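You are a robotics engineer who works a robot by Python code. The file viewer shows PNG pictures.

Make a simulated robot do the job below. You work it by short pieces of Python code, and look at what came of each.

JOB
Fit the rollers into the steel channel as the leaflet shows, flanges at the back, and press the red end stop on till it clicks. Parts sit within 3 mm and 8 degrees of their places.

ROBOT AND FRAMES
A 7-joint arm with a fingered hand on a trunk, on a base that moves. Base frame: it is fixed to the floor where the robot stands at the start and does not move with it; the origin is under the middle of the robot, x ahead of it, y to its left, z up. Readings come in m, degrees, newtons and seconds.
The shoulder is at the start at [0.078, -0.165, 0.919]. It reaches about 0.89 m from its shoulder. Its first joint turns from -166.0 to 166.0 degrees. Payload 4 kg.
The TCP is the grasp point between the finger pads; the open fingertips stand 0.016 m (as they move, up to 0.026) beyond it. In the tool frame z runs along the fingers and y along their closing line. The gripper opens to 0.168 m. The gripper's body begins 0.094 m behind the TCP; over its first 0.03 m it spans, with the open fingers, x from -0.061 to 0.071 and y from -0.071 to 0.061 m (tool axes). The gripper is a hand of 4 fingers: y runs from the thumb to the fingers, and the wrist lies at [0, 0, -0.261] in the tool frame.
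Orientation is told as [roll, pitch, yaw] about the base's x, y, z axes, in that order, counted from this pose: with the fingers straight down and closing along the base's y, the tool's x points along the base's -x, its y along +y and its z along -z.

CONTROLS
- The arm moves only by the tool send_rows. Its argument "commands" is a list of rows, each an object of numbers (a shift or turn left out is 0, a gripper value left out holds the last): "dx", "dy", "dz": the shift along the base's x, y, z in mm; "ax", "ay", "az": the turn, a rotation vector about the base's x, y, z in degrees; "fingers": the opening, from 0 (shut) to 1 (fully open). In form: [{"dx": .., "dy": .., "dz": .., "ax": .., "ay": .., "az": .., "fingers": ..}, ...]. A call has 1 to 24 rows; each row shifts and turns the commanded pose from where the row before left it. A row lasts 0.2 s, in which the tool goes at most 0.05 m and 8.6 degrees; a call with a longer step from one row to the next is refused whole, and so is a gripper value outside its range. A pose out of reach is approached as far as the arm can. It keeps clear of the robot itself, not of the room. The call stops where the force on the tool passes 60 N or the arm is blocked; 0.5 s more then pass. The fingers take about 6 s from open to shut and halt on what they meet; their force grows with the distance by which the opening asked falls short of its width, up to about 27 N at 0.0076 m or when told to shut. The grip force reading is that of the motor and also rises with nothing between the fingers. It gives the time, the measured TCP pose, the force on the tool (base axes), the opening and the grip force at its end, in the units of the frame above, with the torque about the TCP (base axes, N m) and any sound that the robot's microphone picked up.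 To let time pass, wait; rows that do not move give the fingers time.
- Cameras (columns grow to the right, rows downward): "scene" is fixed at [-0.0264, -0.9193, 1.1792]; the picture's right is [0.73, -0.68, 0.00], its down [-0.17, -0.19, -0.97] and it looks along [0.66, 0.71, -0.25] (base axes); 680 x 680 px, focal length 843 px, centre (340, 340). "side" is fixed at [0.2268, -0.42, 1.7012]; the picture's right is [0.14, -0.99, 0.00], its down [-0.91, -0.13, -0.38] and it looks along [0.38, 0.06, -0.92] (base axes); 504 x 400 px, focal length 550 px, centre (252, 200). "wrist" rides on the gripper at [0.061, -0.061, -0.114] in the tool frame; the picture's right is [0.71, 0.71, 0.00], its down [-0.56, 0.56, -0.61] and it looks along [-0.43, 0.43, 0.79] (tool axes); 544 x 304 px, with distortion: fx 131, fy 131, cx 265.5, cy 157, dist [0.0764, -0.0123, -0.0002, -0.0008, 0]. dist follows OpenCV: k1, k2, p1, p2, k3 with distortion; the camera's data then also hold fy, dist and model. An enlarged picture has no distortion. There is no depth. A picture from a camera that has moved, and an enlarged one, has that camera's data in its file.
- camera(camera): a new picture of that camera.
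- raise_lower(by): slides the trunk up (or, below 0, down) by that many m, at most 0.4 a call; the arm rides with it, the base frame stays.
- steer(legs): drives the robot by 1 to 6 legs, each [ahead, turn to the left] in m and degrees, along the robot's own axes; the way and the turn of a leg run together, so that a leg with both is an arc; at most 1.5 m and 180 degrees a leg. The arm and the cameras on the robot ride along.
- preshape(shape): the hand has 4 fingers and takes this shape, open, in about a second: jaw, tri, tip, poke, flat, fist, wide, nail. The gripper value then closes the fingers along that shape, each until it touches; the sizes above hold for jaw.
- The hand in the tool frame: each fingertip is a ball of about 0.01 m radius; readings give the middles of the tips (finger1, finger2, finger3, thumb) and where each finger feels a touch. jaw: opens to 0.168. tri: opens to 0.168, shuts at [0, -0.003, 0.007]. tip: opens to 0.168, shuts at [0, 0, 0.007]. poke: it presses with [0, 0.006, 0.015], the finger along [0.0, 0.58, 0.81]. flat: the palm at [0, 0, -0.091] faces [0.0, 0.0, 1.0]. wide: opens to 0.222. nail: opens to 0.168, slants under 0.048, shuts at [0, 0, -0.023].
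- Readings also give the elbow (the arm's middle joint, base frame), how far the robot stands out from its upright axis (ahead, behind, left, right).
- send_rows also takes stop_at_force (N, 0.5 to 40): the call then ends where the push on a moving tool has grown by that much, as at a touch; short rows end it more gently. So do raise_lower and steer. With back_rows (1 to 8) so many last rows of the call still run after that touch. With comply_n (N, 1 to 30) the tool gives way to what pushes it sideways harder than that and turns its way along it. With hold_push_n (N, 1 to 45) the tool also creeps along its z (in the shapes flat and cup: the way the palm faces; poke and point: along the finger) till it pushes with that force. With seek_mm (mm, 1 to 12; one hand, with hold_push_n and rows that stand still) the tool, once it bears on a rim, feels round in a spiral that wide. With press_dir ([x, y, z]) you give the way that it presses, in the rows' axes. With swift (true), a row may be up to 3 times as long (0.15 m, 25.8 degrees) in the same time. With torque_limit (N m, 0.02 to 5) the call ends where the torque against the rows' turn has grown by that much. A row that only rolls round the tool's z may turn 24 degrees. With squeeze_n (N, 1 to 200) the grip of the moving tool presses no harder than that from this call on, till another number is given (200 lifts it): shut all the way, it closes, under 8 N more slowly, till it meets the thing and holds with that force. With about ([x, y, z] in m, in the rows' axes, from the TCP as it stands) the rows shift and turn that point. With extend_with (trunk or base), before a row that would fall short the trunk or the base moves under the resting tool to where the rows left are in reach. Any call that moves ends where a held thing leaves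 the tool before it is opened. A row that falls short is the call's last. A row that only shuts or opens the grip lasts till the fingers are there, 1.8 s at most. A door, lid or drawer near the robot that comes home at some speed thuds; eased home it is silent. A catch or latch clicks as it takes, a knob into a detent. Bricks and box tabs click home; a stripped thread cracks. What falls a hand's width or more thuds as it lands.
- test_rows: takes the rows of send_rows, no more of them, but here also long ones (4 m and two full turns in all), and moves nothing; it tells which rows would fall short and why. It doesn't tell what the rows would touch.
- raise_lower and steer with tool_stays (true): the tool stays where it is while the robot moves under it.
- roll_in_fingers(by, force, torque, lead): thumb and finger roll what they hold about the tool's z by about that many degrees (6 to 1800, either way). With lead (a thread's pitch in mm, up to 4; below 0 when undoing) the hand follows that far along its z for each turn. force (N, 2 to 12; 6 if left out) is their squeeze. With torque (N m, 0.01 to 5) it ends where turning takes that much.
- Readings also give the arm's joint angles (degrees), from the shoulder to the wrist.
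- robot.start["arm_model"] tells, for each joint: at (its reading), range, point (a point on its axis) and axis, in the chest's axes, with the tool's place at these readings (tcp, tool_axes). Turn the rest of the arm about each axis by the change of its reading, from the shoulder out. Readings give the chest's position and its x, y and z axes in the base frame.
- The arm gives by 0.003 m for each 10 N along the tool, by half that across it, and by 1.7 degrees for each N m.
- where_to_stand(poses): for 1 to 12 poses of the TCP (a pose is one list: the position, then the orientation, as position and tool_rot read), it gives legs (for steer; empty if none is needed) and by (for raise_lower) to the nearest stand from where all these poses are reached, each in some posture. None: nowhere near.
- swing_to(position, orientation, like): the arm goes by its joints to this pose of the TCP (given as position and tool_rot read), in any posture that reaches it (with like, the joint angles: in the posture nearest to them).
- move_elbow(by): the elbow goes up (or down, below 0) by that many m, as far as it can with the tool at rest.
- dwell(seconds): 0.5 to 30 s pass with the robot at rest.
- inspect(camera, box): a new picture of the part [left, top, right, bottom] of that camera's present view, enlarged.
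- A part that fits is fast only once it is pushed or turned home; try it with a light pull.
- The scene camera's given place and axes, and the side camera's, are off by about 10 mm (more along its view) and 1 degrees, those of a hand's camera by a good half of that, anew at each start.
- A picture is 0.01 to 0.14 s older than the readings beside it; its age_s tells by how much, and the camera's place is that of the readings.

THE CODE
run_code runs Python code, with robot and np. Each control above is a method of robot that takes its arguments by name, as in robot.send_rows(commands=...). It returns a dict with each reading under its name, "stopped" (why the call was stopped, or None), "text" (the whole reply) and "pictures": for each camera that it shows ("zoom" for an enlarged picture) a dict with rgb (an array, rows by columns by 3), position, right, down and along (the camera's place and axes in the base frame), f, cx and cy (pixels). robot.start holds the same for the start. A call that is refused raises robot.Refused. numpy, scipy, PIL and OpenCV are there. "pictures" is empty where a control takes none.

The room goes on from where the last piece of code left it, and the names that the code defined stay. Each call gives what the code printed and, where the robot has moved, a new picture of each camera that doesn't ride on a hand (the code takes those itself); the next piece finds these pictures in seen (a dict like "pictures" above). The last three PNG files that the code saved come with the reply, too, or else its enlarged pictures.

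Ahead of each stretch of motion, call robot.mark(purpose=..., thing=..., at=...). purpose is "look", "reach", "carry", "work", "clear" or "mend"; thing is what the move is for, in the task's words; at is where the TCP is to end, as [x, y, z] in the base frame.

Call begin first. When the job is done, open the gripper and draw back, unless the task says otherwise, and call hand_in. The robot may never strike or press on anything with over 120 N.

Request:
begin()

```text
The code runs in /workdir/runs/start0.
time: 0.0
position: [0.2406, -0.3997, 1.0375]
tool_rot: [0.0, 0.0, 0.0]
contact_force: [0.0, -0.2, -0.2]
moment: [-0.02, 0.02, -0.04]
opening: 0.1683
grasp_force: 0.0
shape: jaw
fingertips: [[0.0931, 0.0002, 0.0071], [0.0, 0.093, 0.0063], [-0.0926, 0.0001, 0.0072], [0.0, -0.0927, 0.0067]]
joint angles: [83.9, -19.9, -5.5, 95.5, -36.3, 90.0, -117.8]
elbow: [0.0789, -0.174, 1.2648]
trunk travel left (down, up): [-0.482, 0.108]
robot x, y, heading: [-0.002, -0.0016, 0.0]
stands out: [0.346, 0.255, 0.267, 0.505]
chest position: [0.0008, -0.0012, 0.999]
chest axes: [[1.0, 0.0, 0.0], [0.0, 1.0, 0.0001], [0.0, -0.0001, 1.0]]
at 0 s; pictures: scene, side
```

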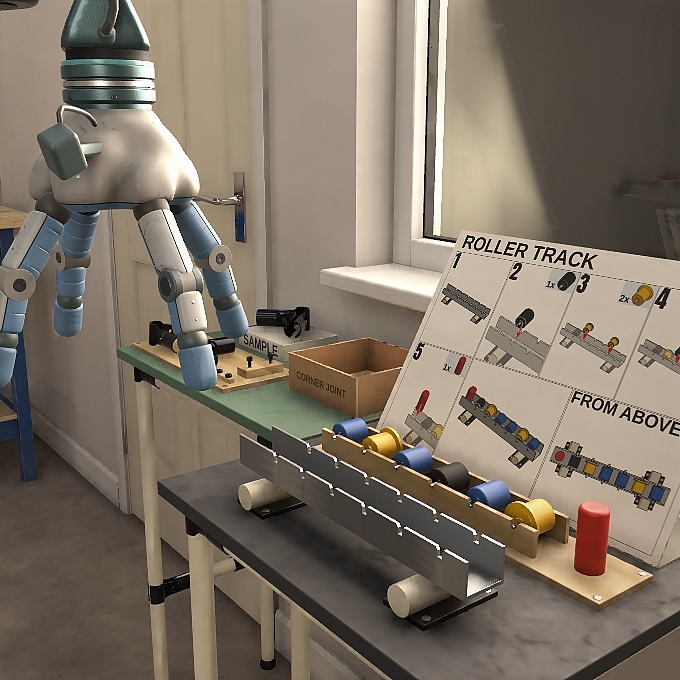

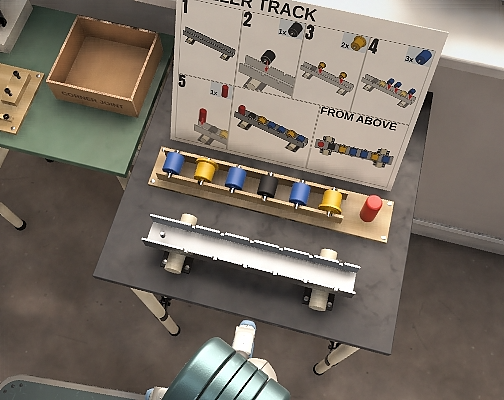

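```python
from PIL import Image
def sv(p,name): Image.fromarray(p['rgb']).save(name)
def insp(cam,box,name=None):
    r=robot.inspect(camera=cam,box=box)
    p=r['pictures']['zoom']
    if name: sv(p,name)
    return p
p1=insp('side',[165,0,445,200],'a.png')
p2=insp('side',[305,100,415,185],'b.png')
p3=insp('scene',[530,400,680,550],'c.png')
for p in (p1,p2,p3): print({k:(v if k!='rgb' else v.shape) for k,v in p.items()})
print(robot.start.keys())
print(robot.start['arm_model'])
for k,p in robot.start['pictures'].items(): print(k,{k:(v if k!='rgb' else v.shape) for k,v in p.items()})
```

```text
{'position': array([ 0.2268, -0.42  ,  1.7012]), 'right': array([ 0.1446, -0.9895,  0.    ]), 'down': array([-0.9147, -0.1337, -0.3814]), 'along': array([ 0.3774,  0.0552, -0.9244]), 'f': 989.1, 'cx': 156.6, 'cy': 360.0, 'age_s': 0.071, 'rgb': (400, 504, 3)}
{'position': array([ 0.2268, -0.42  ,  1.7012]), 'right': array([ 0.1446, -0.9895,  0.    ]), 'down': array([-0.9147, -0.1337, -0.3814]), 'along': array([ 0.3774,  0.0552, -0.9244]), 'f': 2517.7, 'cx': -242.8, 'cy': 463.5, 'age_s': 0.071, 'rgb': (400, 504, 3)}
{'position': array([-0.0264, -0.9193,  1.1792]), 'right': array([ 0.7305, -0.683 ,  0.    ]), 'down': array([-0.1736, -0.1857, -0.9672]), 'along': array([ 0.6605,  0.7065, -0.2542]), 'f': 3820.9, 'cx': -861.3, 'cy': -272.0, 'age_s': 0.085, 'rgb': (680, 680, 3)}
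dict_keys(['stopped', 'text', 'time', 'position', 'tool_rot', 'contact_force', 'moment', 'opening', 'grasp_force', 'shape', 'fingertips', 'joint angles', 'elbow', 'trunk travel left (down, up)', 'robot x, y, heading', 'stands out', 'chest position', 'chest axes', 'pictures', 'arm_model'])
{'at': [83.93, -19.85, -5.49, 95.5, -36.29, 90.0, -117.79], 'range': [[-164.0, 164.0], [-135.0, 135.0], [-84.0, 118.0], [2.0, 147.0], [-84.0, 84.0], [-115.0, 115.0], [-172.0, 172.0]], 'point': [[0.06, 0.0001, -0.1597], [0.0776, -0.165, -0.0797], [0.0776, -0.165, 0.0001], [0.0822, -0.1746, 0.2646], [0.1747, -0.3648, 0.3005], [0.241, -0.3997, 0.3005], [0.241, -0.3997, 0.2305]], 'axis': [[0.0, -0.0001, -1.0], [0.0, -0.0001, -1.0], [0.8994, 0.4371, -0.0001], [0.8994, 0.4371, -0.0001], [0.0, -0.0001, -1.0], [0.4662, 0.8847, -0.0001], [0.0, -0.0001, -1.0]], 'slides': [False, False, False, False, False, False, False], 'tcp': [0.241, -0.3997, 0.0398], 'tool_axes': [[-1.0, 0.0, 0.0], [0.0, 1.0, -0.0001], [0.0, -0.0001, -1.0]]}
scene {'position': array([-0.0264, -0.9193,  1.1792]), 'right': array([ 0.7305, -0.683 ,  0.    ]), 'down': array([-0.1736, -0.1857, -0.9672]), 'along': array([ 0.6605,  0.7065, -0.2542]), 'f': 842.8, 'cx': 340.0, 'cy': 340.0, 'age_s': 0.085, 'rgb': (680, 680, 3)}
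wrist {'position': array([ 0.179 , -0.4599,  1.1523]), 'right': array([-0.7068,  0.7074, -0.0015]), 'down': array([0.5567, 0.5575, 0.6158]), 'along': array([ 0.4364,  0.4344, -0.7878]), 'f': 131.0, 'cx': 265.5, 'cy': 157.0, 'fy': 131.0, 'dist': array([ 0.0764, -0.0123, -0.0002, -0.0008,  0.    ]), 'model': 'radial', 'age_s': 0.046, 'rgb': (304, 544, 3)}
side {'position': array([ 0.2268, -0.42  ,  1.7012]), 'right': array([ 0.1446, -0.9895,  0.    ]), 'down': array([-0.9147, -0.1337, -0.3814]), 'along': array([ 0.3774,  0.0552, -0.9244]), 'f': 549.5, 'cx': 252.0, 'cy': 200.0, 'age_s': 0.071, 'rgb': (400, 504, 3)}
at 0 s; pictures: a.png, b.png, c.png
```

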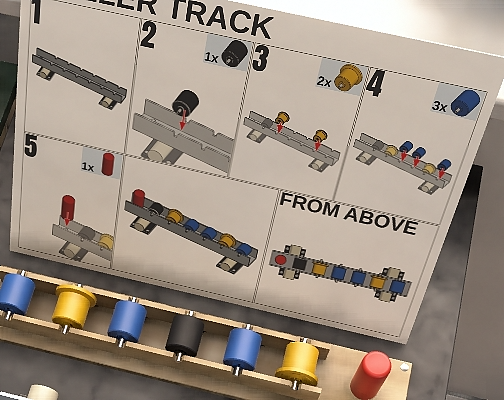

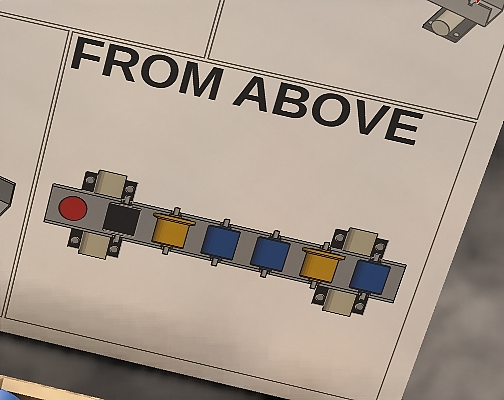

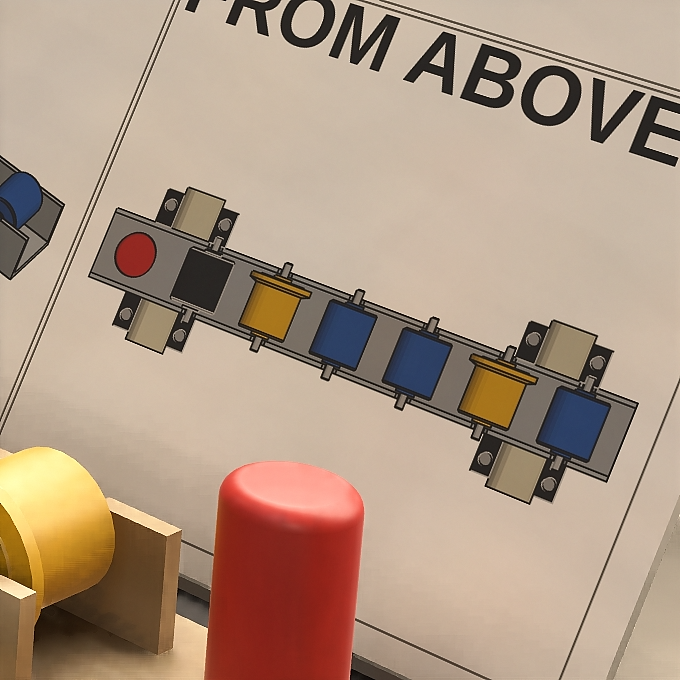

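```python
p1=insp('side',[135,135,275,285],'a.png')
p2=insp('side',[265,160,405,320],'b.png')
p3=insp('scene',[225,380,665,660],'c.png')
```

```text
at 0 s; pictures: a.png, b.png, c.png
```

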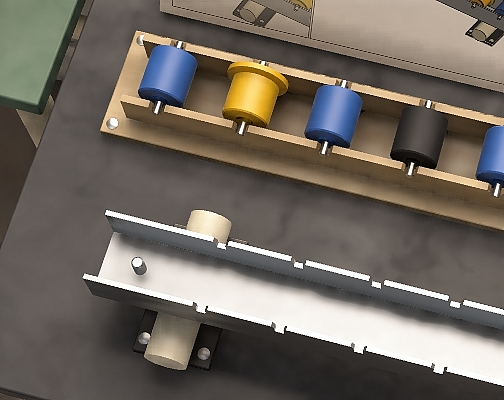

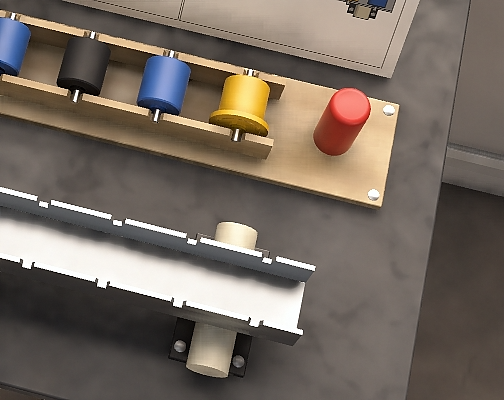

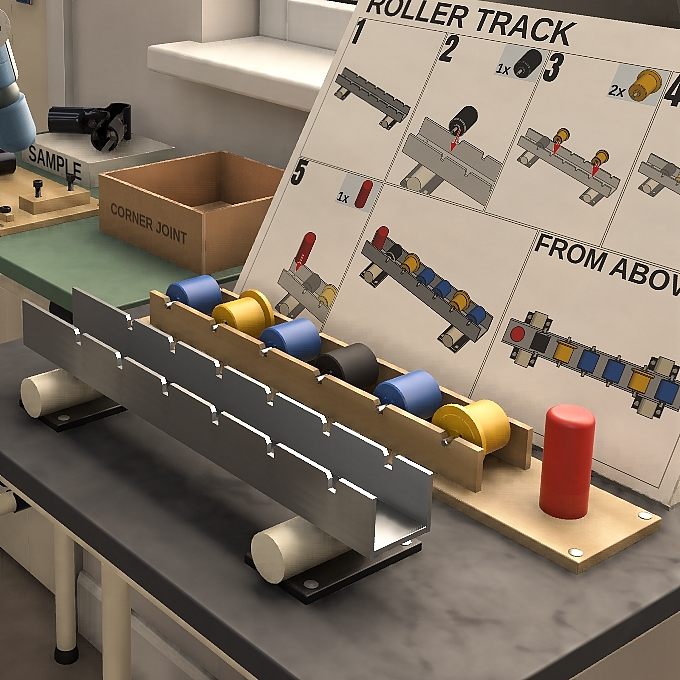

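```python
p1=insp('side',[170,10,310,110],'a.png')
p2=insp('side',[295,15,435,125],'b.png')
p3=insp('side',[170,70,320,170],'c.png')
```

```text
at 0 s; pictures: a.png, b.png, c.png
```

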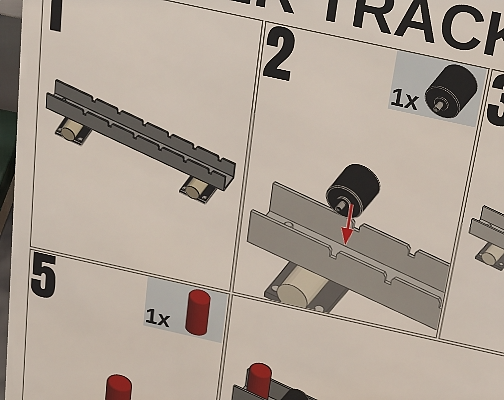

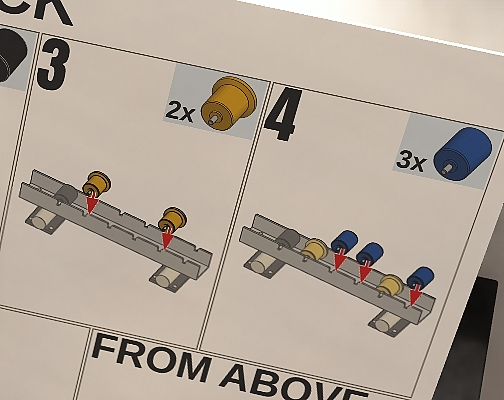

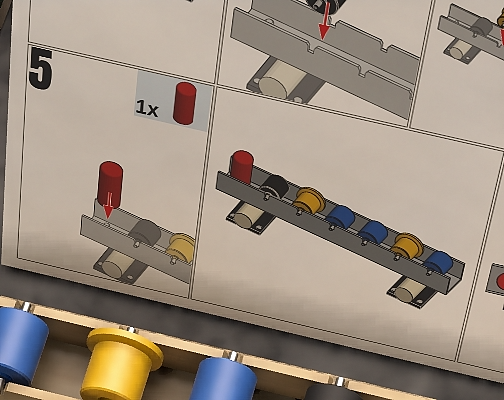

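```python
Z={}
def big(p,name,s=2):
    im=Image.fromarray(p['rgb']); im=im.resize((im.width*s,im.height*s),Image.LANCZOS); im.save(name)
Z['s1']=insp('side',[135,200,219,267]); big(Z['s1'],'a.png')
Z['s2']=insp('side',[205,220,289,287]); big(Z['s2'],'b.png')
Z['s3']=insp('side',[282,242,366,309]); big(Z['s3'],'c.png')
for k,p in Z.items(): print(k,p['f'],p['cx'],p['cy'],p['rgb'].shape)
```

```text
s1 3280.6 699.8 0.0 (400, 504, 3)
s2 3280.6 281.9 -119.4 (400, 504, 3)
s3 3280.6 -177.9 -250.7 (400, 504, 3)
at 0 s; pictures: a.png, b.png, c.png
```

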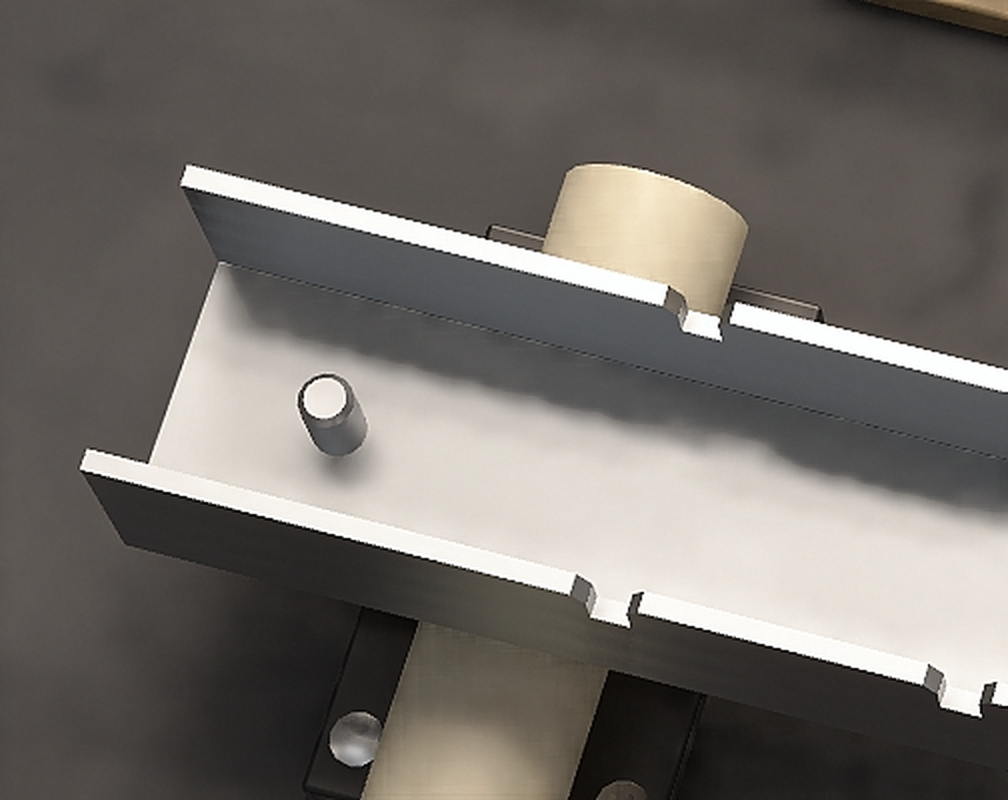

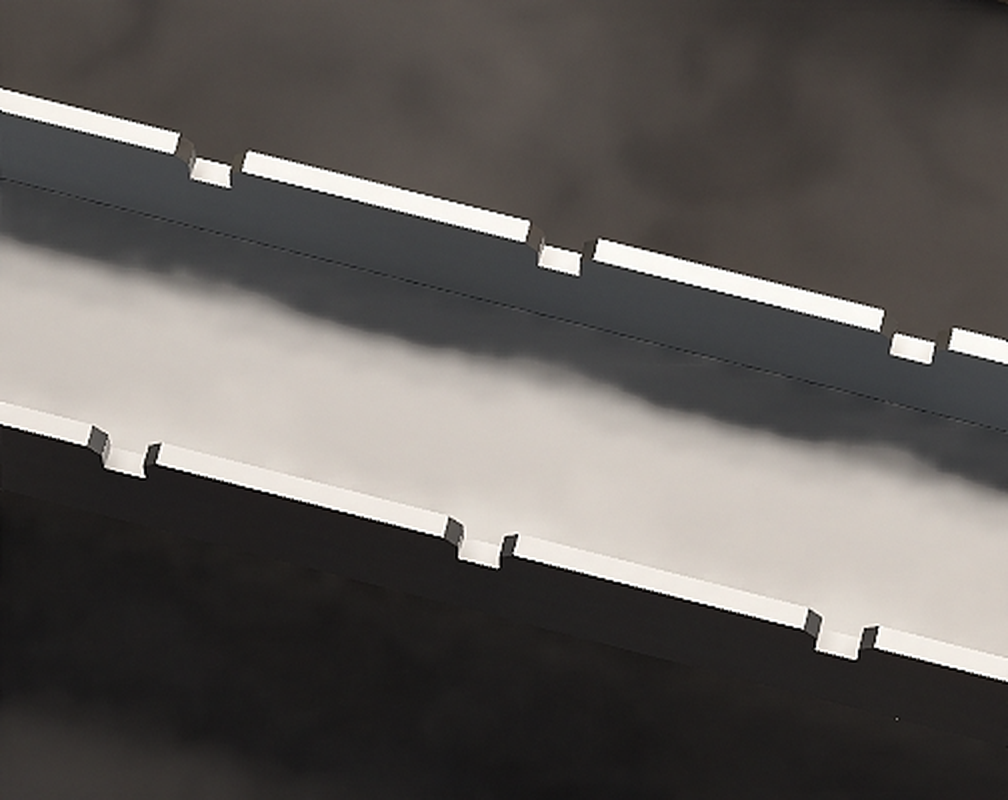

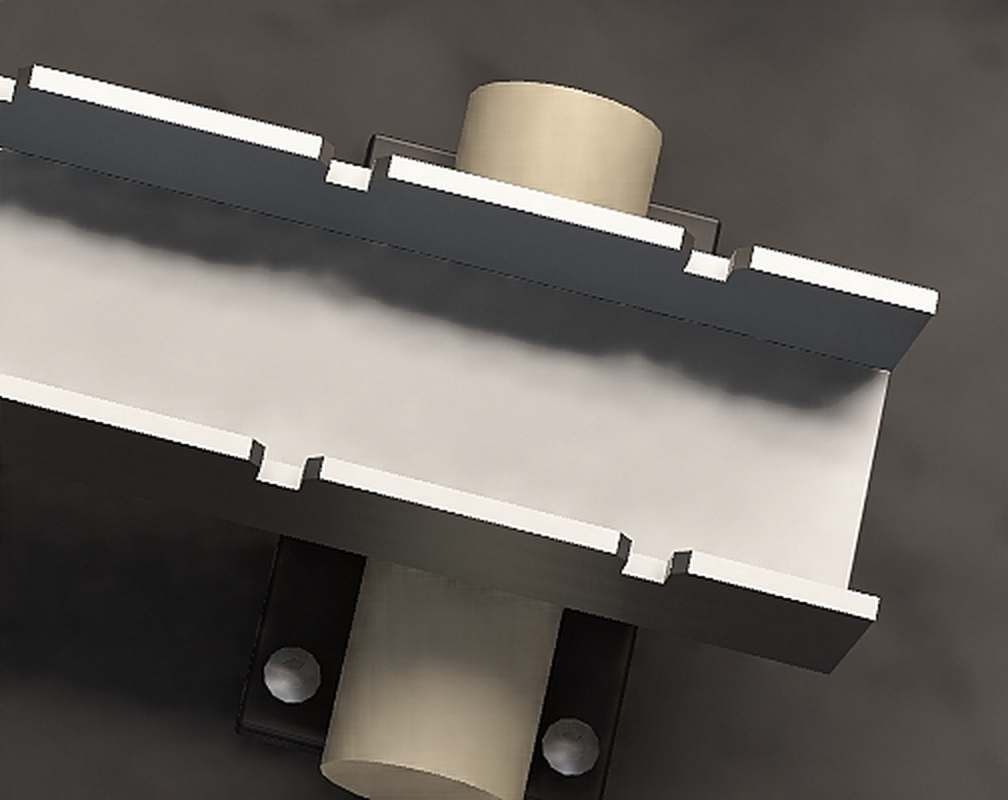

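```python
Z['c1']=insp('scene',[232,410,346,524]); sv(Z['c1'],'a.png')
Z['c2']=insp('scene',[320,450,434,564]); sv(Z['c2'],'b.png')
Z['c3']=insp('scene',[400,500,514,614]); sv(Z['c3'],'c.png')
for k,p in Z.items(): print(k,p['f'],p['cx'],p['cy'],p['rgb'].shape)
```

```text
s1 3280.6 699.8 0.0 (400, 504, 3)
s2 3280.6 281.9 -119.4 (400, 504, 3)
s3 3280.6 -177.9 -250.7 (400, 504, 3)
c1 5027.5 644.2 -417.5 (680, 680, 3)
c2 5027.5 119.3 -656.1 (680, 680, 3)
c3 5027.5 -357.9 -954.4 (680, 680, 3)
at 0 s; pictures: a.png, b.png, c.png
```

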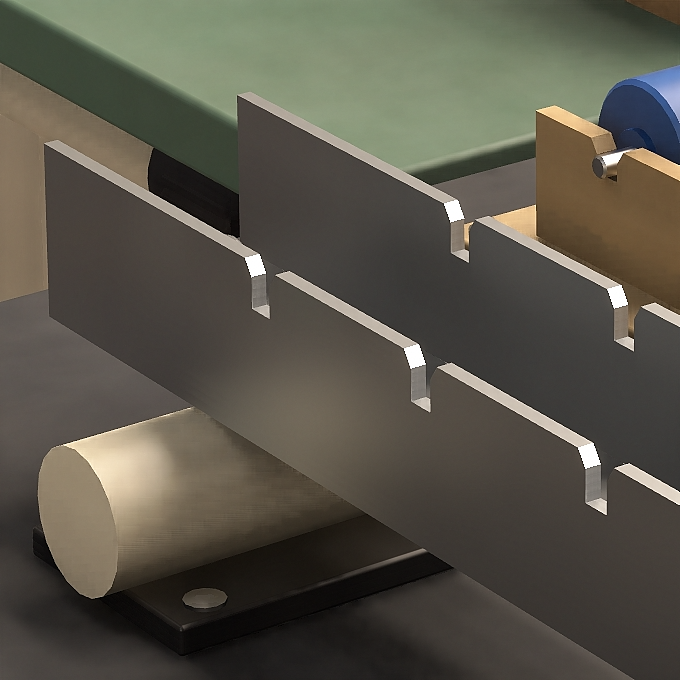

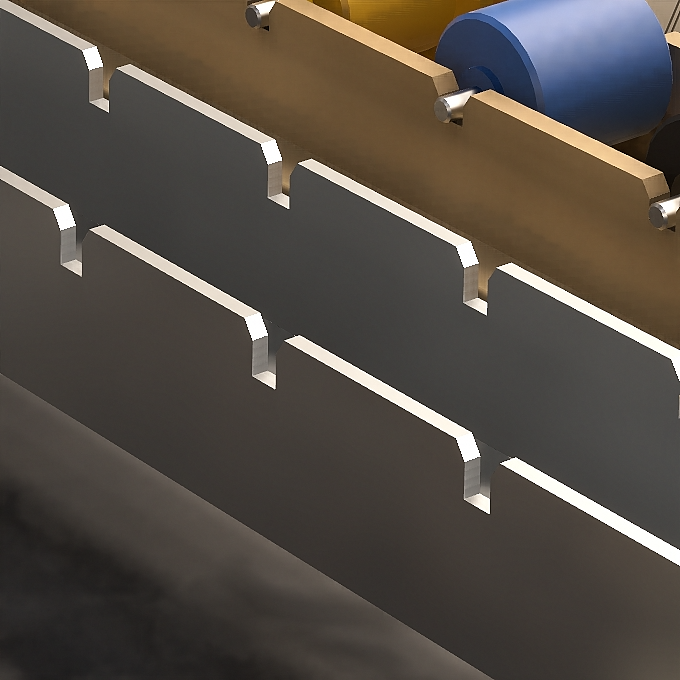

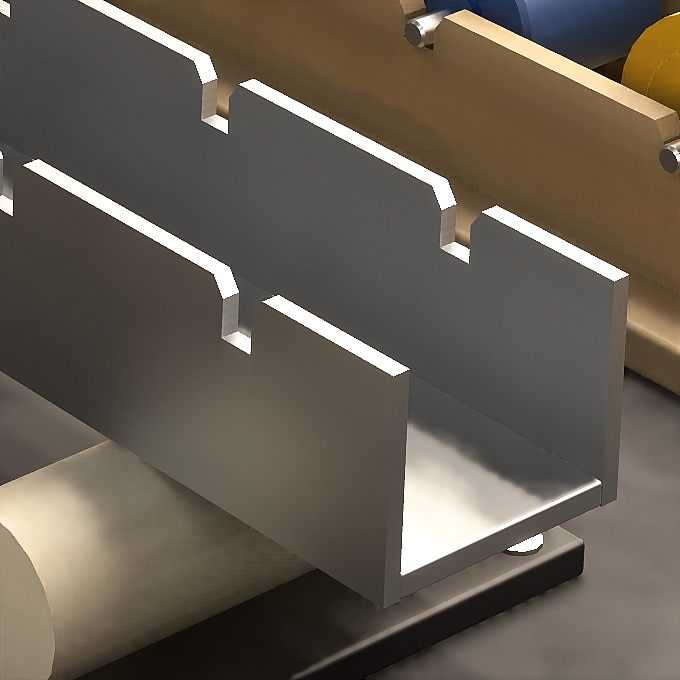

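```python
Z['s4']=insp('side',[143,135,227,202]); big(Z['s4'],'a.png')
Z['s5']=insp('side',[220,152,304,219]); big(Z['s5'],'b.png')
Z['s6']=insp('side',[312,180,396,247]); big(Z['s6'],'c.png')
```

```text
at 0 s; pictures: a.png, b.png, c.png
```

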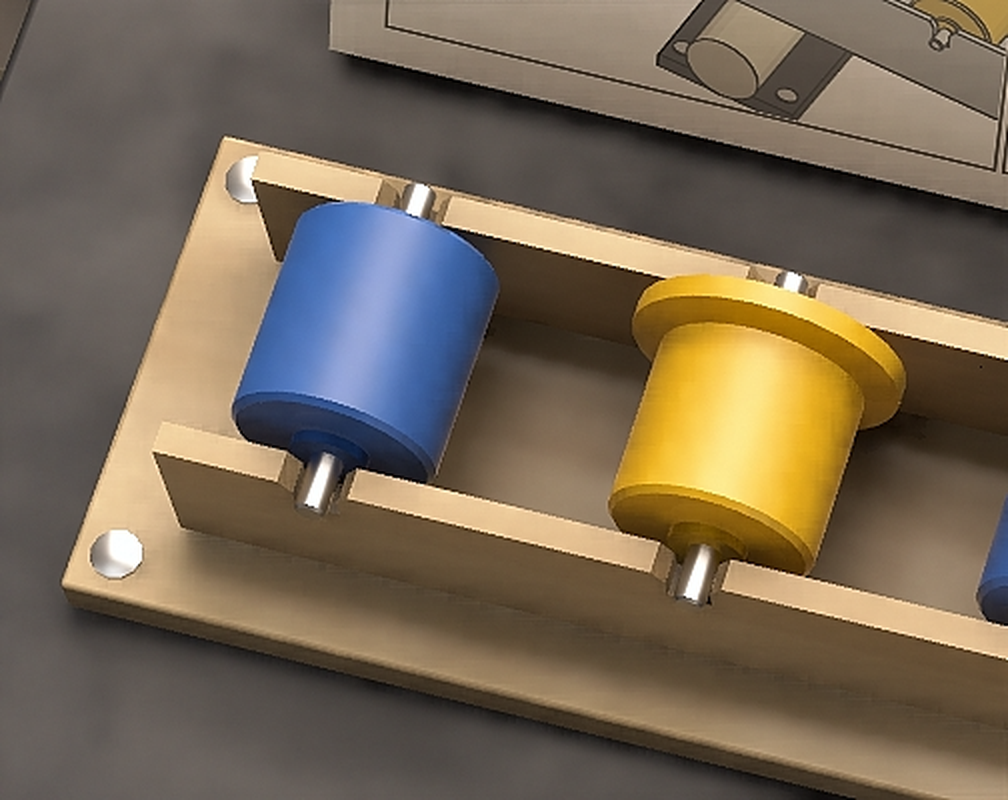

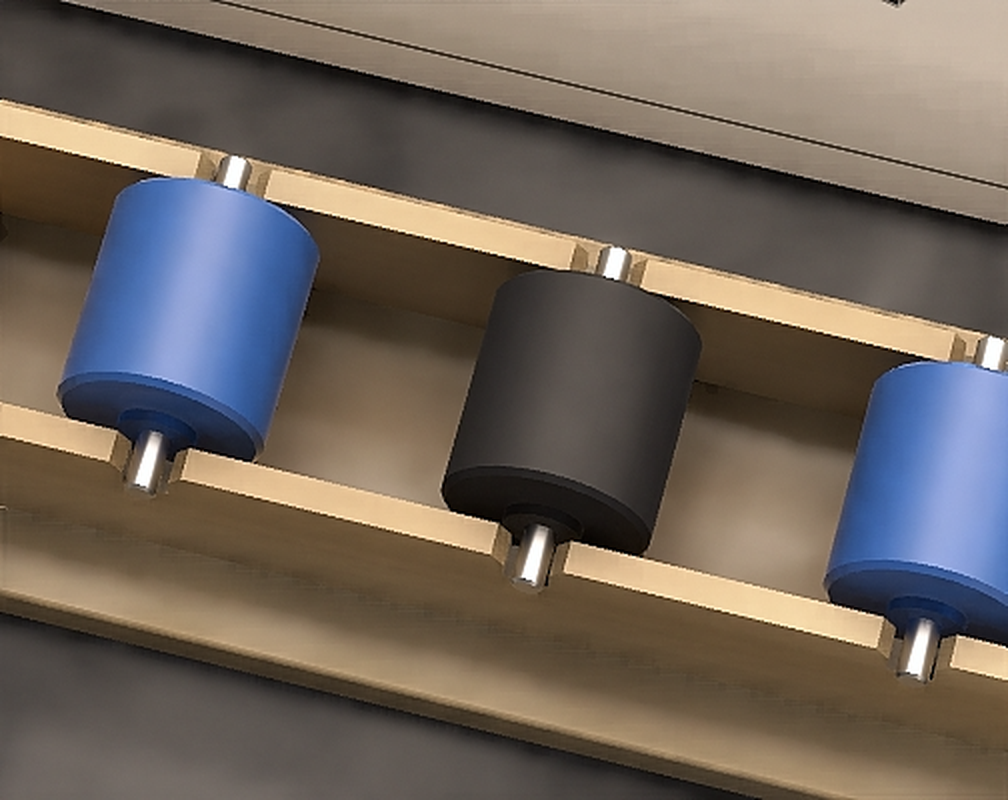

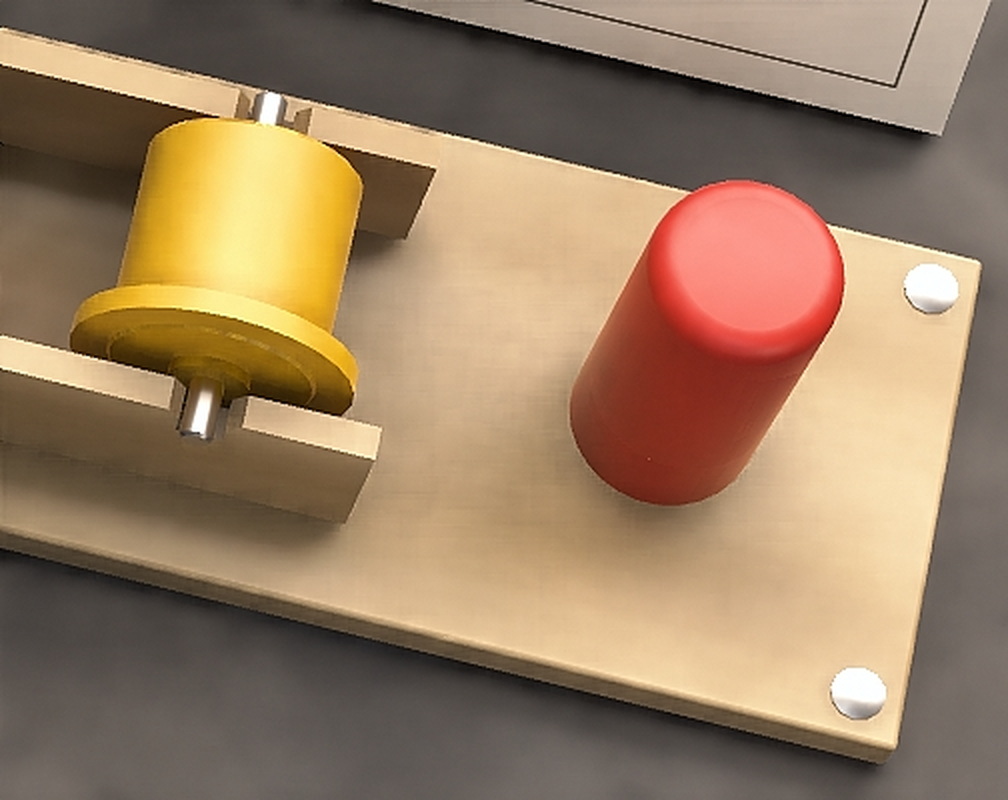

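```python
Z['c4']=insp('scene',[315,395,429,509]); sv(Z['c4'],'a.png')
Z['c5']=insp('scene',[420,440,534,554]); sv(Z['c5'],'b.png')
Z['c6']=insp('scene',[520,485,660,625]); sv(Z['c6'],'c.png')
```

```text
at 0 s; pictures: a.png, b.png, c.png
```

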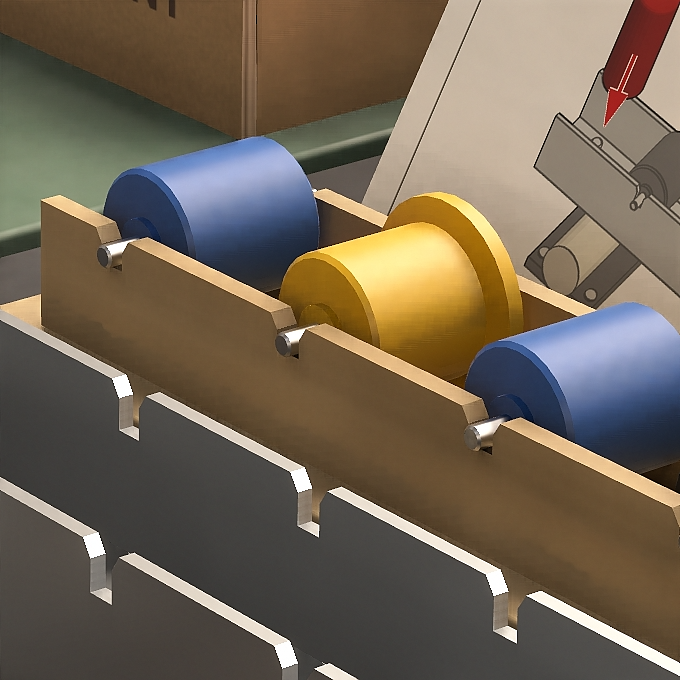

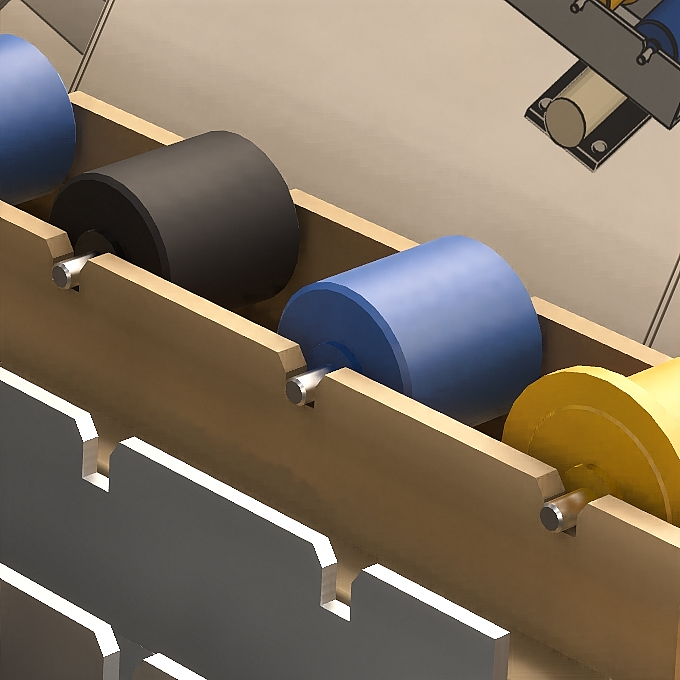

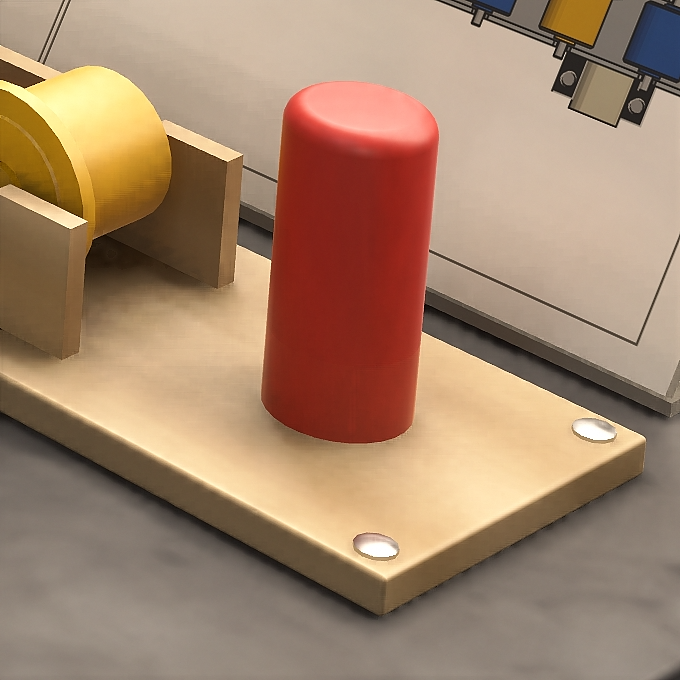

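```python
Z['c7']=insp('scene',[0,170,260,430]); sv(Z['c7'],'a.png')
w0=robot.camera(camera='wrist'); big(w0['pictures']['wrist'],'b.png')
Z['w1']=insp('wrist',[20,120,250,304]); big(Z['w1'],'c.png')
print(w0['text'])
print({k:(v if k!='rgb' else v.shape) for k,v in Z['w1'].items()})
```

```text
taken
{'position': array([ 0.179 , -0.4599,  1.1523]), 'right': array([-0.7068,  0.7074, -0.0015]), 'down': array([0.5567, 0.5575, 0.6158]), 'along': array([ 0.4364,  0.4344, -0.7878]), 'f': 231.0, 'cx': 470.8, 'cy': 64.7, 'age_s': 0.046, 'rgb': (307, 544, 3)}
at 0 s; pictures: a.png, b.png, c.png
```

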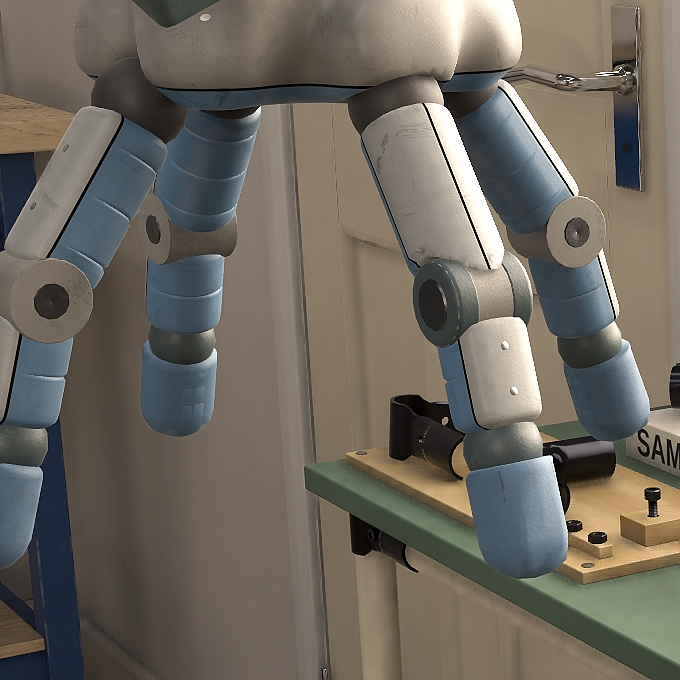

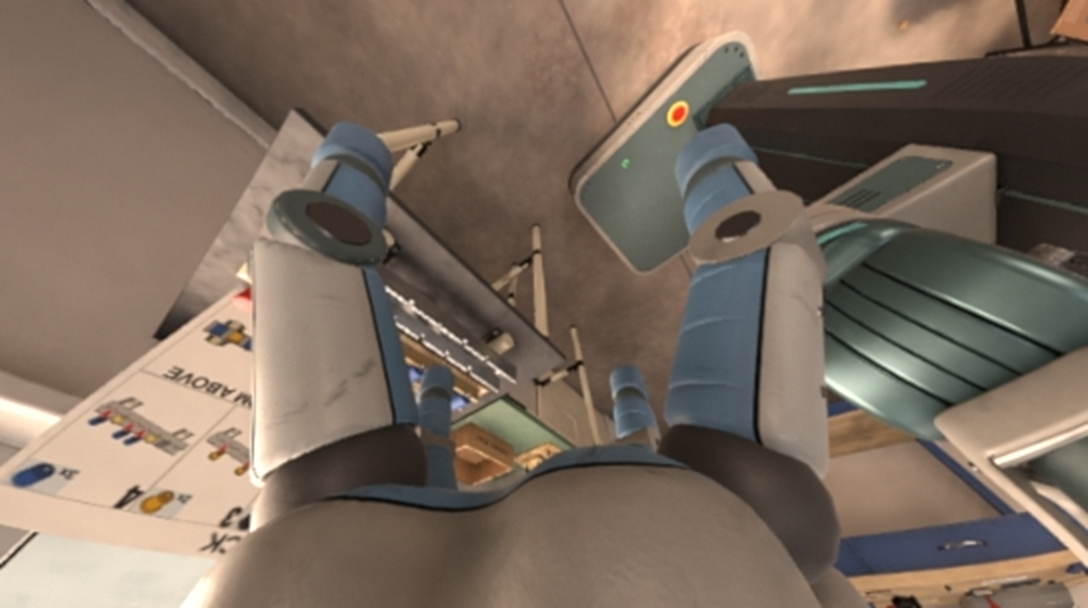

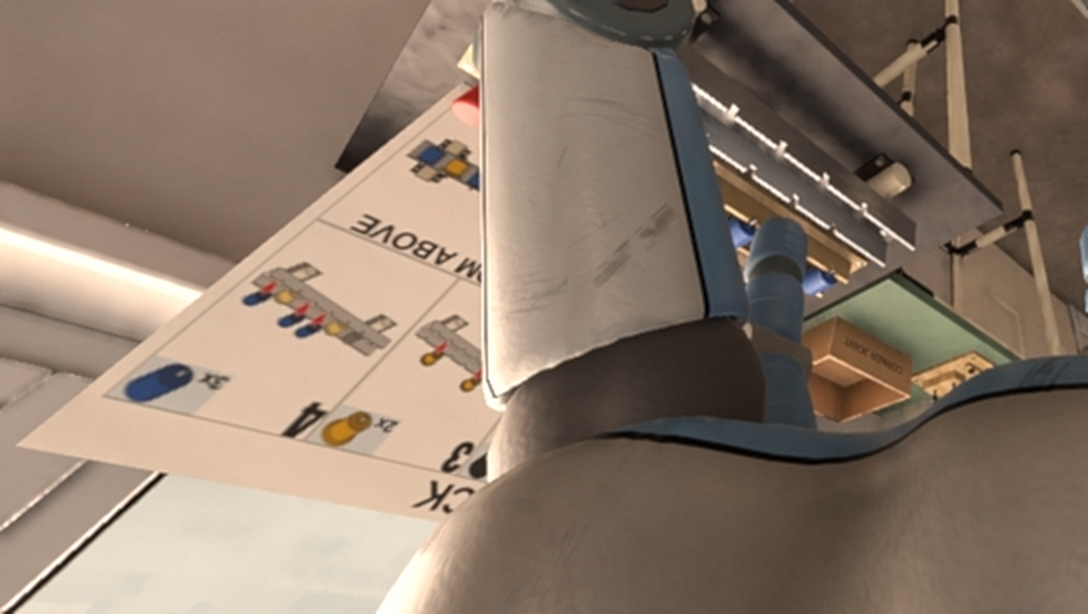

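```python
from scipy.spatial.transform import Rotation as Rot
from scipy.optimize import least_squares
CAM={k:robot.start['pictures'][k] for k in ('scene','side')}
def Rc(c): return np.array([c['right'],c['down'],c['along']])
def camname(k): return 'side' if k[0]=='s' else 'scene'
def nrm(k,uv):
    p=Z[k]; s=2 if k[0]=='s' else 1
    return np.array([(uv[0]/s-p['cx'])/p['f'],(uv[1]/s-p['cy'])/p['f']])
def proj(cn,e,X):
    c=CAM[cn]; R=Rc(c)@Rot.from_rotvec(e[3:]).as_matrix().T
    q=R@(np.asarray(X)-c['position']-e[:3]); return q[:2]/q[2]
# parametrized structure
P0=dict(cx=.45,cy=-.25,cz=.86,ca=0.,L=.35,wi=.023,wo=.026,H=.04,n1=.08,pit=.052,nd=.01,
        rx=.58,ry=-.25,rz=.84,ra=0.,RL=.33,rwi=.023,rwo=.028,RH=.03,a1=.02,rp=.058,ad=.004,al=.03,
        sv1=-.04,sv2=.04,su=.4,sz=-.03,bu=.41,bv1=-.045,bv2=.045)
def fr(P,w,u,v,z):
    a=P[w+'a']; U=np.array([np.sin(a),-np.cos(a),0]); V=np.array([np.cos(a),np.sin(a),0])
    return np.array([P[w+'x'],P[w+'y'],P[w+'z']])+u*U+v*V+np.array([0,0,z])
OB=[]
def add(f,*o):
    for k,uv in o: OB.append((f,k,uv))
add(lambda P:fr(P,'c',0,-P['wo'],0),('s1',(79,468)),('c1',(44,143)))
add(lambda P:fr(P,'c',0,-P['wi'],0),('s1',(87,449)),('c1',(58,140)))
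add(lambda P:fr(P,'c',0,P['wi'],0),('s1',(180,184)),('c1',(237,96)))
add(lambda P:fr(P,'c',0,P['wo'],0),('s1',(187,165)),('c1',(251,92)))
add(lambda P:fr(P,'c',0,-P['wo'],-P['H']),('s1',(125,544)),('c1',(49,316)))
add(lambda P:fr(P,'c',P['L'],-P['wo'],0),('s3',(876,619)),('c3',(393,376)))
add(lambda P:fr(P,'c',P['L'],-P['wi'],0),('s3',(879,597)),('c3',(410,370)))
add(lambda P:fr(P,'c',P['L'],P['wi'],0),('s3',(935,313)),('c3',(613,281)))
add(lambda P:fr(P,'c',P['L'],P['wo'],0),('s3',(939,292)),('c3',(629,275)))
add(lambda P:fr(P,'c',P['L'],-P['wo'],-P['H']),('s3',(830,673)),('c3',(384,608)))
F=[[('s1',(627,626)),('c1',(269,319))],[('s1',(980,717)),('s2',(143,478)),('c1',(430,412)),('c2',(81,276))],[('s2',(498,568)),('c1',(607,515)),('c2',(275,389))],[('s2',(856,660)),('c2',(489,514))],[('s3',(298,489)),('c3',(12,215))],[('s3',(663,583)),('c3',(250,354))]]
B=[[('s1',(718,339)),('c1',(468,263))],[('s2',(229,188)),('c1',(633,351)),('c2',(108,112))],[('s2',(578,275)),('c2',(288,209))],[('s2',(931,364)),('c2',(486,315))],[('s3',(367,191)),('c3',(228,133))],[('s3',(726,281)),('c3',(469,263))]]
for i in range(6):
    add(lambda P,i=i:fr(P,'c',P['n1']+i*P['pit'],-P['wo'],-P['nd']),*F[i])
    add(lambda P,i=i:fr(P,'c',P['n1']+i*P['pit'],P['wi'],-P['nd']),*B[i])
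add(lambda P:fr(P,'r',0,-P['rwo'],0),('s4',(153,452)),('c4',(41,200)),('c1',(536,110)))
add(lambda P:fr(P,'r',0,P['rwi'],0),('s4',(251,180)))
add(lambda P:fr(P,'r',P['RL'],-P['rwo'],0),('s6',(376,460)),('c6',(71,229)))
add(lambda P:fr(P,'r',P['RL'],-P['rwi'],0),('s6',(381,428)),('c6',(88,222)))
add(lambda P:fr(P,'r',P['RL'],P['rwi'],0),('s6',(434,169)),('c6',(227,161)))
add(lambda P:fr(P,'r',P['RL'],-P['rwo'],-P['RH']),('s6',(345,522)),('c6',(62,359)))
add(lambda P:fr(P,'r',P['RL'],P['rwi'],-P['RH']),('s6',(406,238)),('c6',(218,289)))
add(lambda P:fr(P,'r',P['su'],P['sv1'],P['sz']),('s6',(858,692)),('c6',(376,545)))
add(lambda P:fr(P,'r',P['su'],P['sv2'],P['sz']),('s6',(931,288)),('c6',(594,429)))
add(lambda P:fr(P,'r',P['bu'],P['bv1'],-P['RH']),('s6',(897,746)),('c6',(386,579)))
add(lambda P:fr(P,'r',P['bu'],P['bv2'],-P['RH']),('s6',(981,262)),('c6',(646,437)))
A=[[('c4',(104,256)),('s4',(310,507))],[('c4',(283,344)),('s4',(688,598))],[('c4',(472,437)),('s5',(141,489))],[('c5',(61,276)),('s5',(527,585))],[('c5',(295,391)),('s5',(913,677))],[('c5',(550,517)),('s6',(196,433))]]
for i in range(6): add(lambda P,i=i:fr(P,'r',P['a1']+i*P['rp'],-P['al'],-P['ad']),*A[i])
keys=list(P0)
TIE=[]  # (cam, normalized obs, X, sigma_norm)
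EXTRA=[]
def unpack(x): return {'scene':x[:6],'side':x[6:12]},dict(zip(keys,x[12:]))
def res(x):
    E,P=unpack(x); r=[]
    for f,k,uv in OB:
        cn=camname(k); r+=list((proj(cn,E[cn],f(P))-nrm(k,uv))/3e-4)
    for cn,o,X,s in TIE: r+=list((proj(cn,E[cn],X(P) if callable(X) else X)-o)/s)
    for f in EXTRA: r+=list(np.atleast_1d(f(P)))
    for cn in E: r+=list(E[cn][:3]/.008)+list(E[cn][3:]/np.radians(.7))
    return np.array(r)
def solve():
    global E,P,sol,keys
    keys=list(P0)
    sol=least_squares(res,np.r_[np.zeros(12),[P0[k] for k in keys]],x_scale=.01)
    E,P=unpack(sol.x)
    sd=np.sqrt(np.diag(np.linalg.inv(sol.jac.T@sol.jac)))
    print('rms',np.sqrt(np.mean(sol.fun**2)),'max',np.abs(sol.fun).max())
    for cn in E: print(cn,np.round(E[cn][:3]*1e3,1),np.round(np.degrees(E[cn][3:]),2))
    print({k:(round(P[k]*1e3,1),round(s*1e3,1)) for k,s in zip(keys,sd[12:])})
np.set_printoptions(suppress=True,precision=4,legacy='1.25')
solve()
```

```text
rms 16.89401197627808 max 109.17470629541901
scene [-13.8 -26.8  42.8] [-2.41  4.54 -1.8 ]
side [ 13.8  26.8 -42.8] [-0.67 -2.77  1.82]
{'cx': (577.7, 10.6), 'cy': (-157.3, 10.6), 'cz': (746.2, 12.1), 'ca': (-77.2, 7.8), 'L': (384.1, 5.9), 'wi': (22.0, 0.4), 'wo': (23.8, 0.4), 'H': (41.2, 0.7), 'n1': (87.1, 1.4), 'pit': (53.8, 0.8), 'nd': (13.1, 0.2), 'rx': (742.9, 12.9), 'ry': (-136.0, 11.5), 'rz': (692.4, 13.0), 'ra': (-78.5, 7.9), 'RL': (378.8, 5.9), 'rwi': (24.6, 0.4), 'rwo': (29.8, 0.5), 'RH': (35.5, 0.6), 'a1': (29.1, 0.6), 'rp': (64.2, 1.0), 'ad': (1.6, 0.3), 'al': (34.5, 0.6), 'sv1': (-34.1, 0.6), 'sv2': (43.0, 0.8), 'su': (467.3, 7.3), 'sz': (-37.2, 0.7), 'bu': (475.9, 7.4), 'bv1': (-43.2, 0.7), 'bv2': (48.7, 0.9)}
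at 0 s; pictures: none, as the robot has not moved
```

```python
def ray(cn,e,n):
    c=CAM[cn]; R=Rc(c)@Rot.from_rotvec(e[3:]).as_matrix().T
    d=R.T@np.array([n[0],n[1],1.]); return c['position']+e[:3],d/np.linalg.norm(d)
def tri_rays(rs):
    A_=sum(np.eye(3)-np.outer(d,d) for o,d in rs); b=sum((np.eye(3)-np.outer(d,d))@o for o,d in rs)
    X=np.linalg.solve(A_,b); return X,max(np.linalg.norm(np.cross(X-o,d)) for o,d in rs)
from itertools import groupby
for f,g in groupby(OB,key=lambda o:o[0]):
    g=list(g)
    if len({camname(k) for _,k,_ in g})<2: continue
    X,e=tri_rays([ray(camname(k),np.zeros(6),nrm(k,uv)) for _,k,uv in (g[0],g[-1] if camname(g[-1][1])!=camname(g[0][1]) else g[1])])
    print(g[0][1:],X,round(e*1e3,1))
```

```text
('s1', (79, 468)) [ 0.4865 -0.2011  0.841 ] 4.5
('s1', (87, 449)) [ 0.4894 -0.2015  0.841 ] 4.5
('s1', (180, 184)) [ 0.5293 -0.2055  0.8406] 4.0
('s1', (187, 165)) [ 0.5322 -0.206   0.8407] 4.1
('s1', (125, 544)) [ 0.4865 -0.2011  0.8066] 4.4
('s3', (876, 619)) [ 0.4439 -0.5548  0.8453] 3.0
('s3', (879, 597)) [ 0.447  -0.555   0.8451] 3.1
('s3', (935, 313)) [ 0.4862 -0.5592  0.8452] 2.4
('s3', (939, 292)) [ 0.4892 -0.5596  0.8451] 2.5
('s3', (830, 673)) [ 0.4443 -0.5545  0.8111] 3.1
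('s1', (627, 626)) [ 0.4774 -0.2787  0.8327] 4.4
('s1', (718, 339)) [ 0.52   -0.2832  0.8324] 3.9
('s1', (980, 717)) [ 0.4885 -0.3344  0.809 ] 17.2
('s2', (229, 188)) [ 0.5138 -0.3335  0.8333] 3.7
('s2', (498, 568)) [ 0.4829 -0.3861  0.8086] 17.4
('s2', (578, 275)) [ 0.5078 -0.3834  0.8339] 3.4
('s2', (856, 660)) [ 0.477  -0.4381  0.8084] 17.6
('s2', (931, 364)) [ 0.5016 -0.4333  0.8346] 3.2
('s3', (298, 489)) [ 0.4533 -0.4783  0.8354] 3.5
('s3', (367, 191)) [ 0.4956 -0.483   0.8354] 3.0
('s3', (663, 583)) [ 0.4472 -0.5278  0.8361] 3.3
('s3', (726, 281)) [ 0.4896 -0.5324  0.836 ] 2.7
('s4', (153, 452)) [ 0.6205 -0.1901  0.81  ] 3.2
('s6', (376, 460)) [ 0.5791 -0.529   0.8139] 1.8
('s6', (381, 428)) [ 0.5842 -0.5293  0.8136] 1.8
('s6', (434, 169)) [ 0.6257 -0.5334  0.8136] 1.4
('s6', (345, 522)) [ 0.5795 -0.5285  0.7865] 1.8
('s6', (406, 238)) [ 0.626  -0.5335  0.7861] 1.3
('s6', (858, 692)) [ 0.5629 -0.6047  0.7883] 1.5
('s6', (931, 288)) [ 0.628  -0.6116  0.788 ] 0.8
('s6', (897, 746)) [ 0.5557 -0.6109  0.7876] 1.5
('s6', (981, 262)) [ 0.6336 -0.6189  0.7873] 0.7
('c4', (104, 256)) [ 0.6166 -0.214   0.8054] 2.9
('c4', (283, 344)) [ 0.6097 -0.273   0.806 ] 2.7
('c4', (472, 437)) [ 0.6021 -0.3305  0.807 ] 2.5
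('c5', (61, 276)) [ 0.5948 -0.3892  0.8075] 2.4
('c5', (295, 391)) [ 0.5879 -0.4469  0.8084] 2.0
('c5', (550, 517)) [ 0.5813 -0.5032  0.809 ] 1.6
at 0 s; pictures: none, as the robot has not moved
```

```python
OB=[o for o in OB if not (o[1]=='c2' and o[2] in [(81,276),(275,389),(489,514)])]
for i,uv in zip((2,3,4),[(81,276),(275,389),(489,514)]):
    add(lambda P,i=i:fr(P,'c',P['n1']+i*P['pit'],-P['wo'],-P['nd']),('c2',uv))
solve()
def pix(k,X):
    cn=camname(k); n=proj(cn,E[cn],X); p=Z[k]; s=2 if k[0]=='s' else 1
    return np.array([n[0]*p['f']+p['cx'],n[1]*p['f']+p['cy']])*s
R0=np.diag([-1.,1,-1])
def Rtool(r): return Rot.from_euler('xyz',r['tool_rot'],degrees=True).as_matrix()@R0
def tips(r): return np.array(r['position'])+np.array(r['fingertips'])@Rtool(r).T
print(tips(robot.start))
Z['s7']=insp('side',[205,305,289,372])
import cv2
def draw(k,pts,name,rad=None):
    s=2 if k[0]=='s' else 1
    im=cv2.resize(Z[k]['rgb'],None,fx=s,fy=s,interpolation=cv2.INTER_CUBIC).copy()
    for X in pts:
        q=pix(k,X); 
        cv2.drawMarker(im,(int(q[0]),int(q[1])),(0,255,0),cv2.MARKER_CROSS,9,1)
        if rad:
            c=CAM[camname(k)]; d=X-c['position']; d=d/np.linalg.norm(d); a=np.cross(d,[0,0,1]); a/=np.linalg.norm(a); b=np.cross(d,a)
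            pl=np.array([pix(k,X+rad*(np.cos(t)*a+np.sin(t)*b)) for t in np.linspace(0,2*np.pi,40)])
            cv2.polylines(im,[pl.astype(np.int32)],True,(0,255,0),1)
    Image.fromarray(im).save(name)
draw('c7',tips(robot.start),'a.png',.01); draw('s7',tips(robot.start),'b.png',.01)
Z['c0']=CAM['scene']; Z['s0']=CAM['side']; big(Z['s0'],'c.png')
```

```text
rms 0.5963525718556696 max 2.484942725179684
scene [-10.1  -2.5   8. ] [-0.07 -0.03  0.19]
side [10.1  2.5 -8. ] [-0.51  0.6   0.39]
{'cx': (498.3, 9.5), 'cy': (-210.1, 9.7), 'cz': (850.2, 10.6), 'ca': (-102.6, 7.9), 'L': (348.2, 5.3), 'wi': (19.6, 0.3), 'wo': (22.6, 0.4), 'H': (34.3, 0.6), 'n1': (76.0, 1.2), 'pit': (49.1, 0.7), 'nd': (8.8, 0.2), 'rx': (632.1, 11.1), 'ry': (-199.9, 10.3), 'rz': (820.0, 11.0), 'ra': (-101.9, 8.0), 'RL': (333.0, 5.1), 'rwi': (20.6, 0.4), 'rwo': (25.4, 0.4), 'RH': (27.4, 0.5), 'a1': (24.1, 0.5), 'rp': (56.8, 0.9), 'ad': (4.4, 0.2), 'al': (26.7, 0.5), 'sv1': (-32.3, 0.6), 'sv2': (32.4, 0.6), 'su': (409.5, 6.3), 'sz': (-26.8, 0.5), 'bu': (416.3, 6.4), 'bv1': (-38.7, 0.6), 'bv2': (38.6, 0.7)}
[[ 0.1475 -0.3995  1.0304]
 [ 0.2406 -0.3067  1.0312]
 [ 0.3332 -0.3996  1.0303]
 [ 0.2406 -0.4924  1.0308]]
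at 0 s; pictures: a.png, b.png, c.png
```

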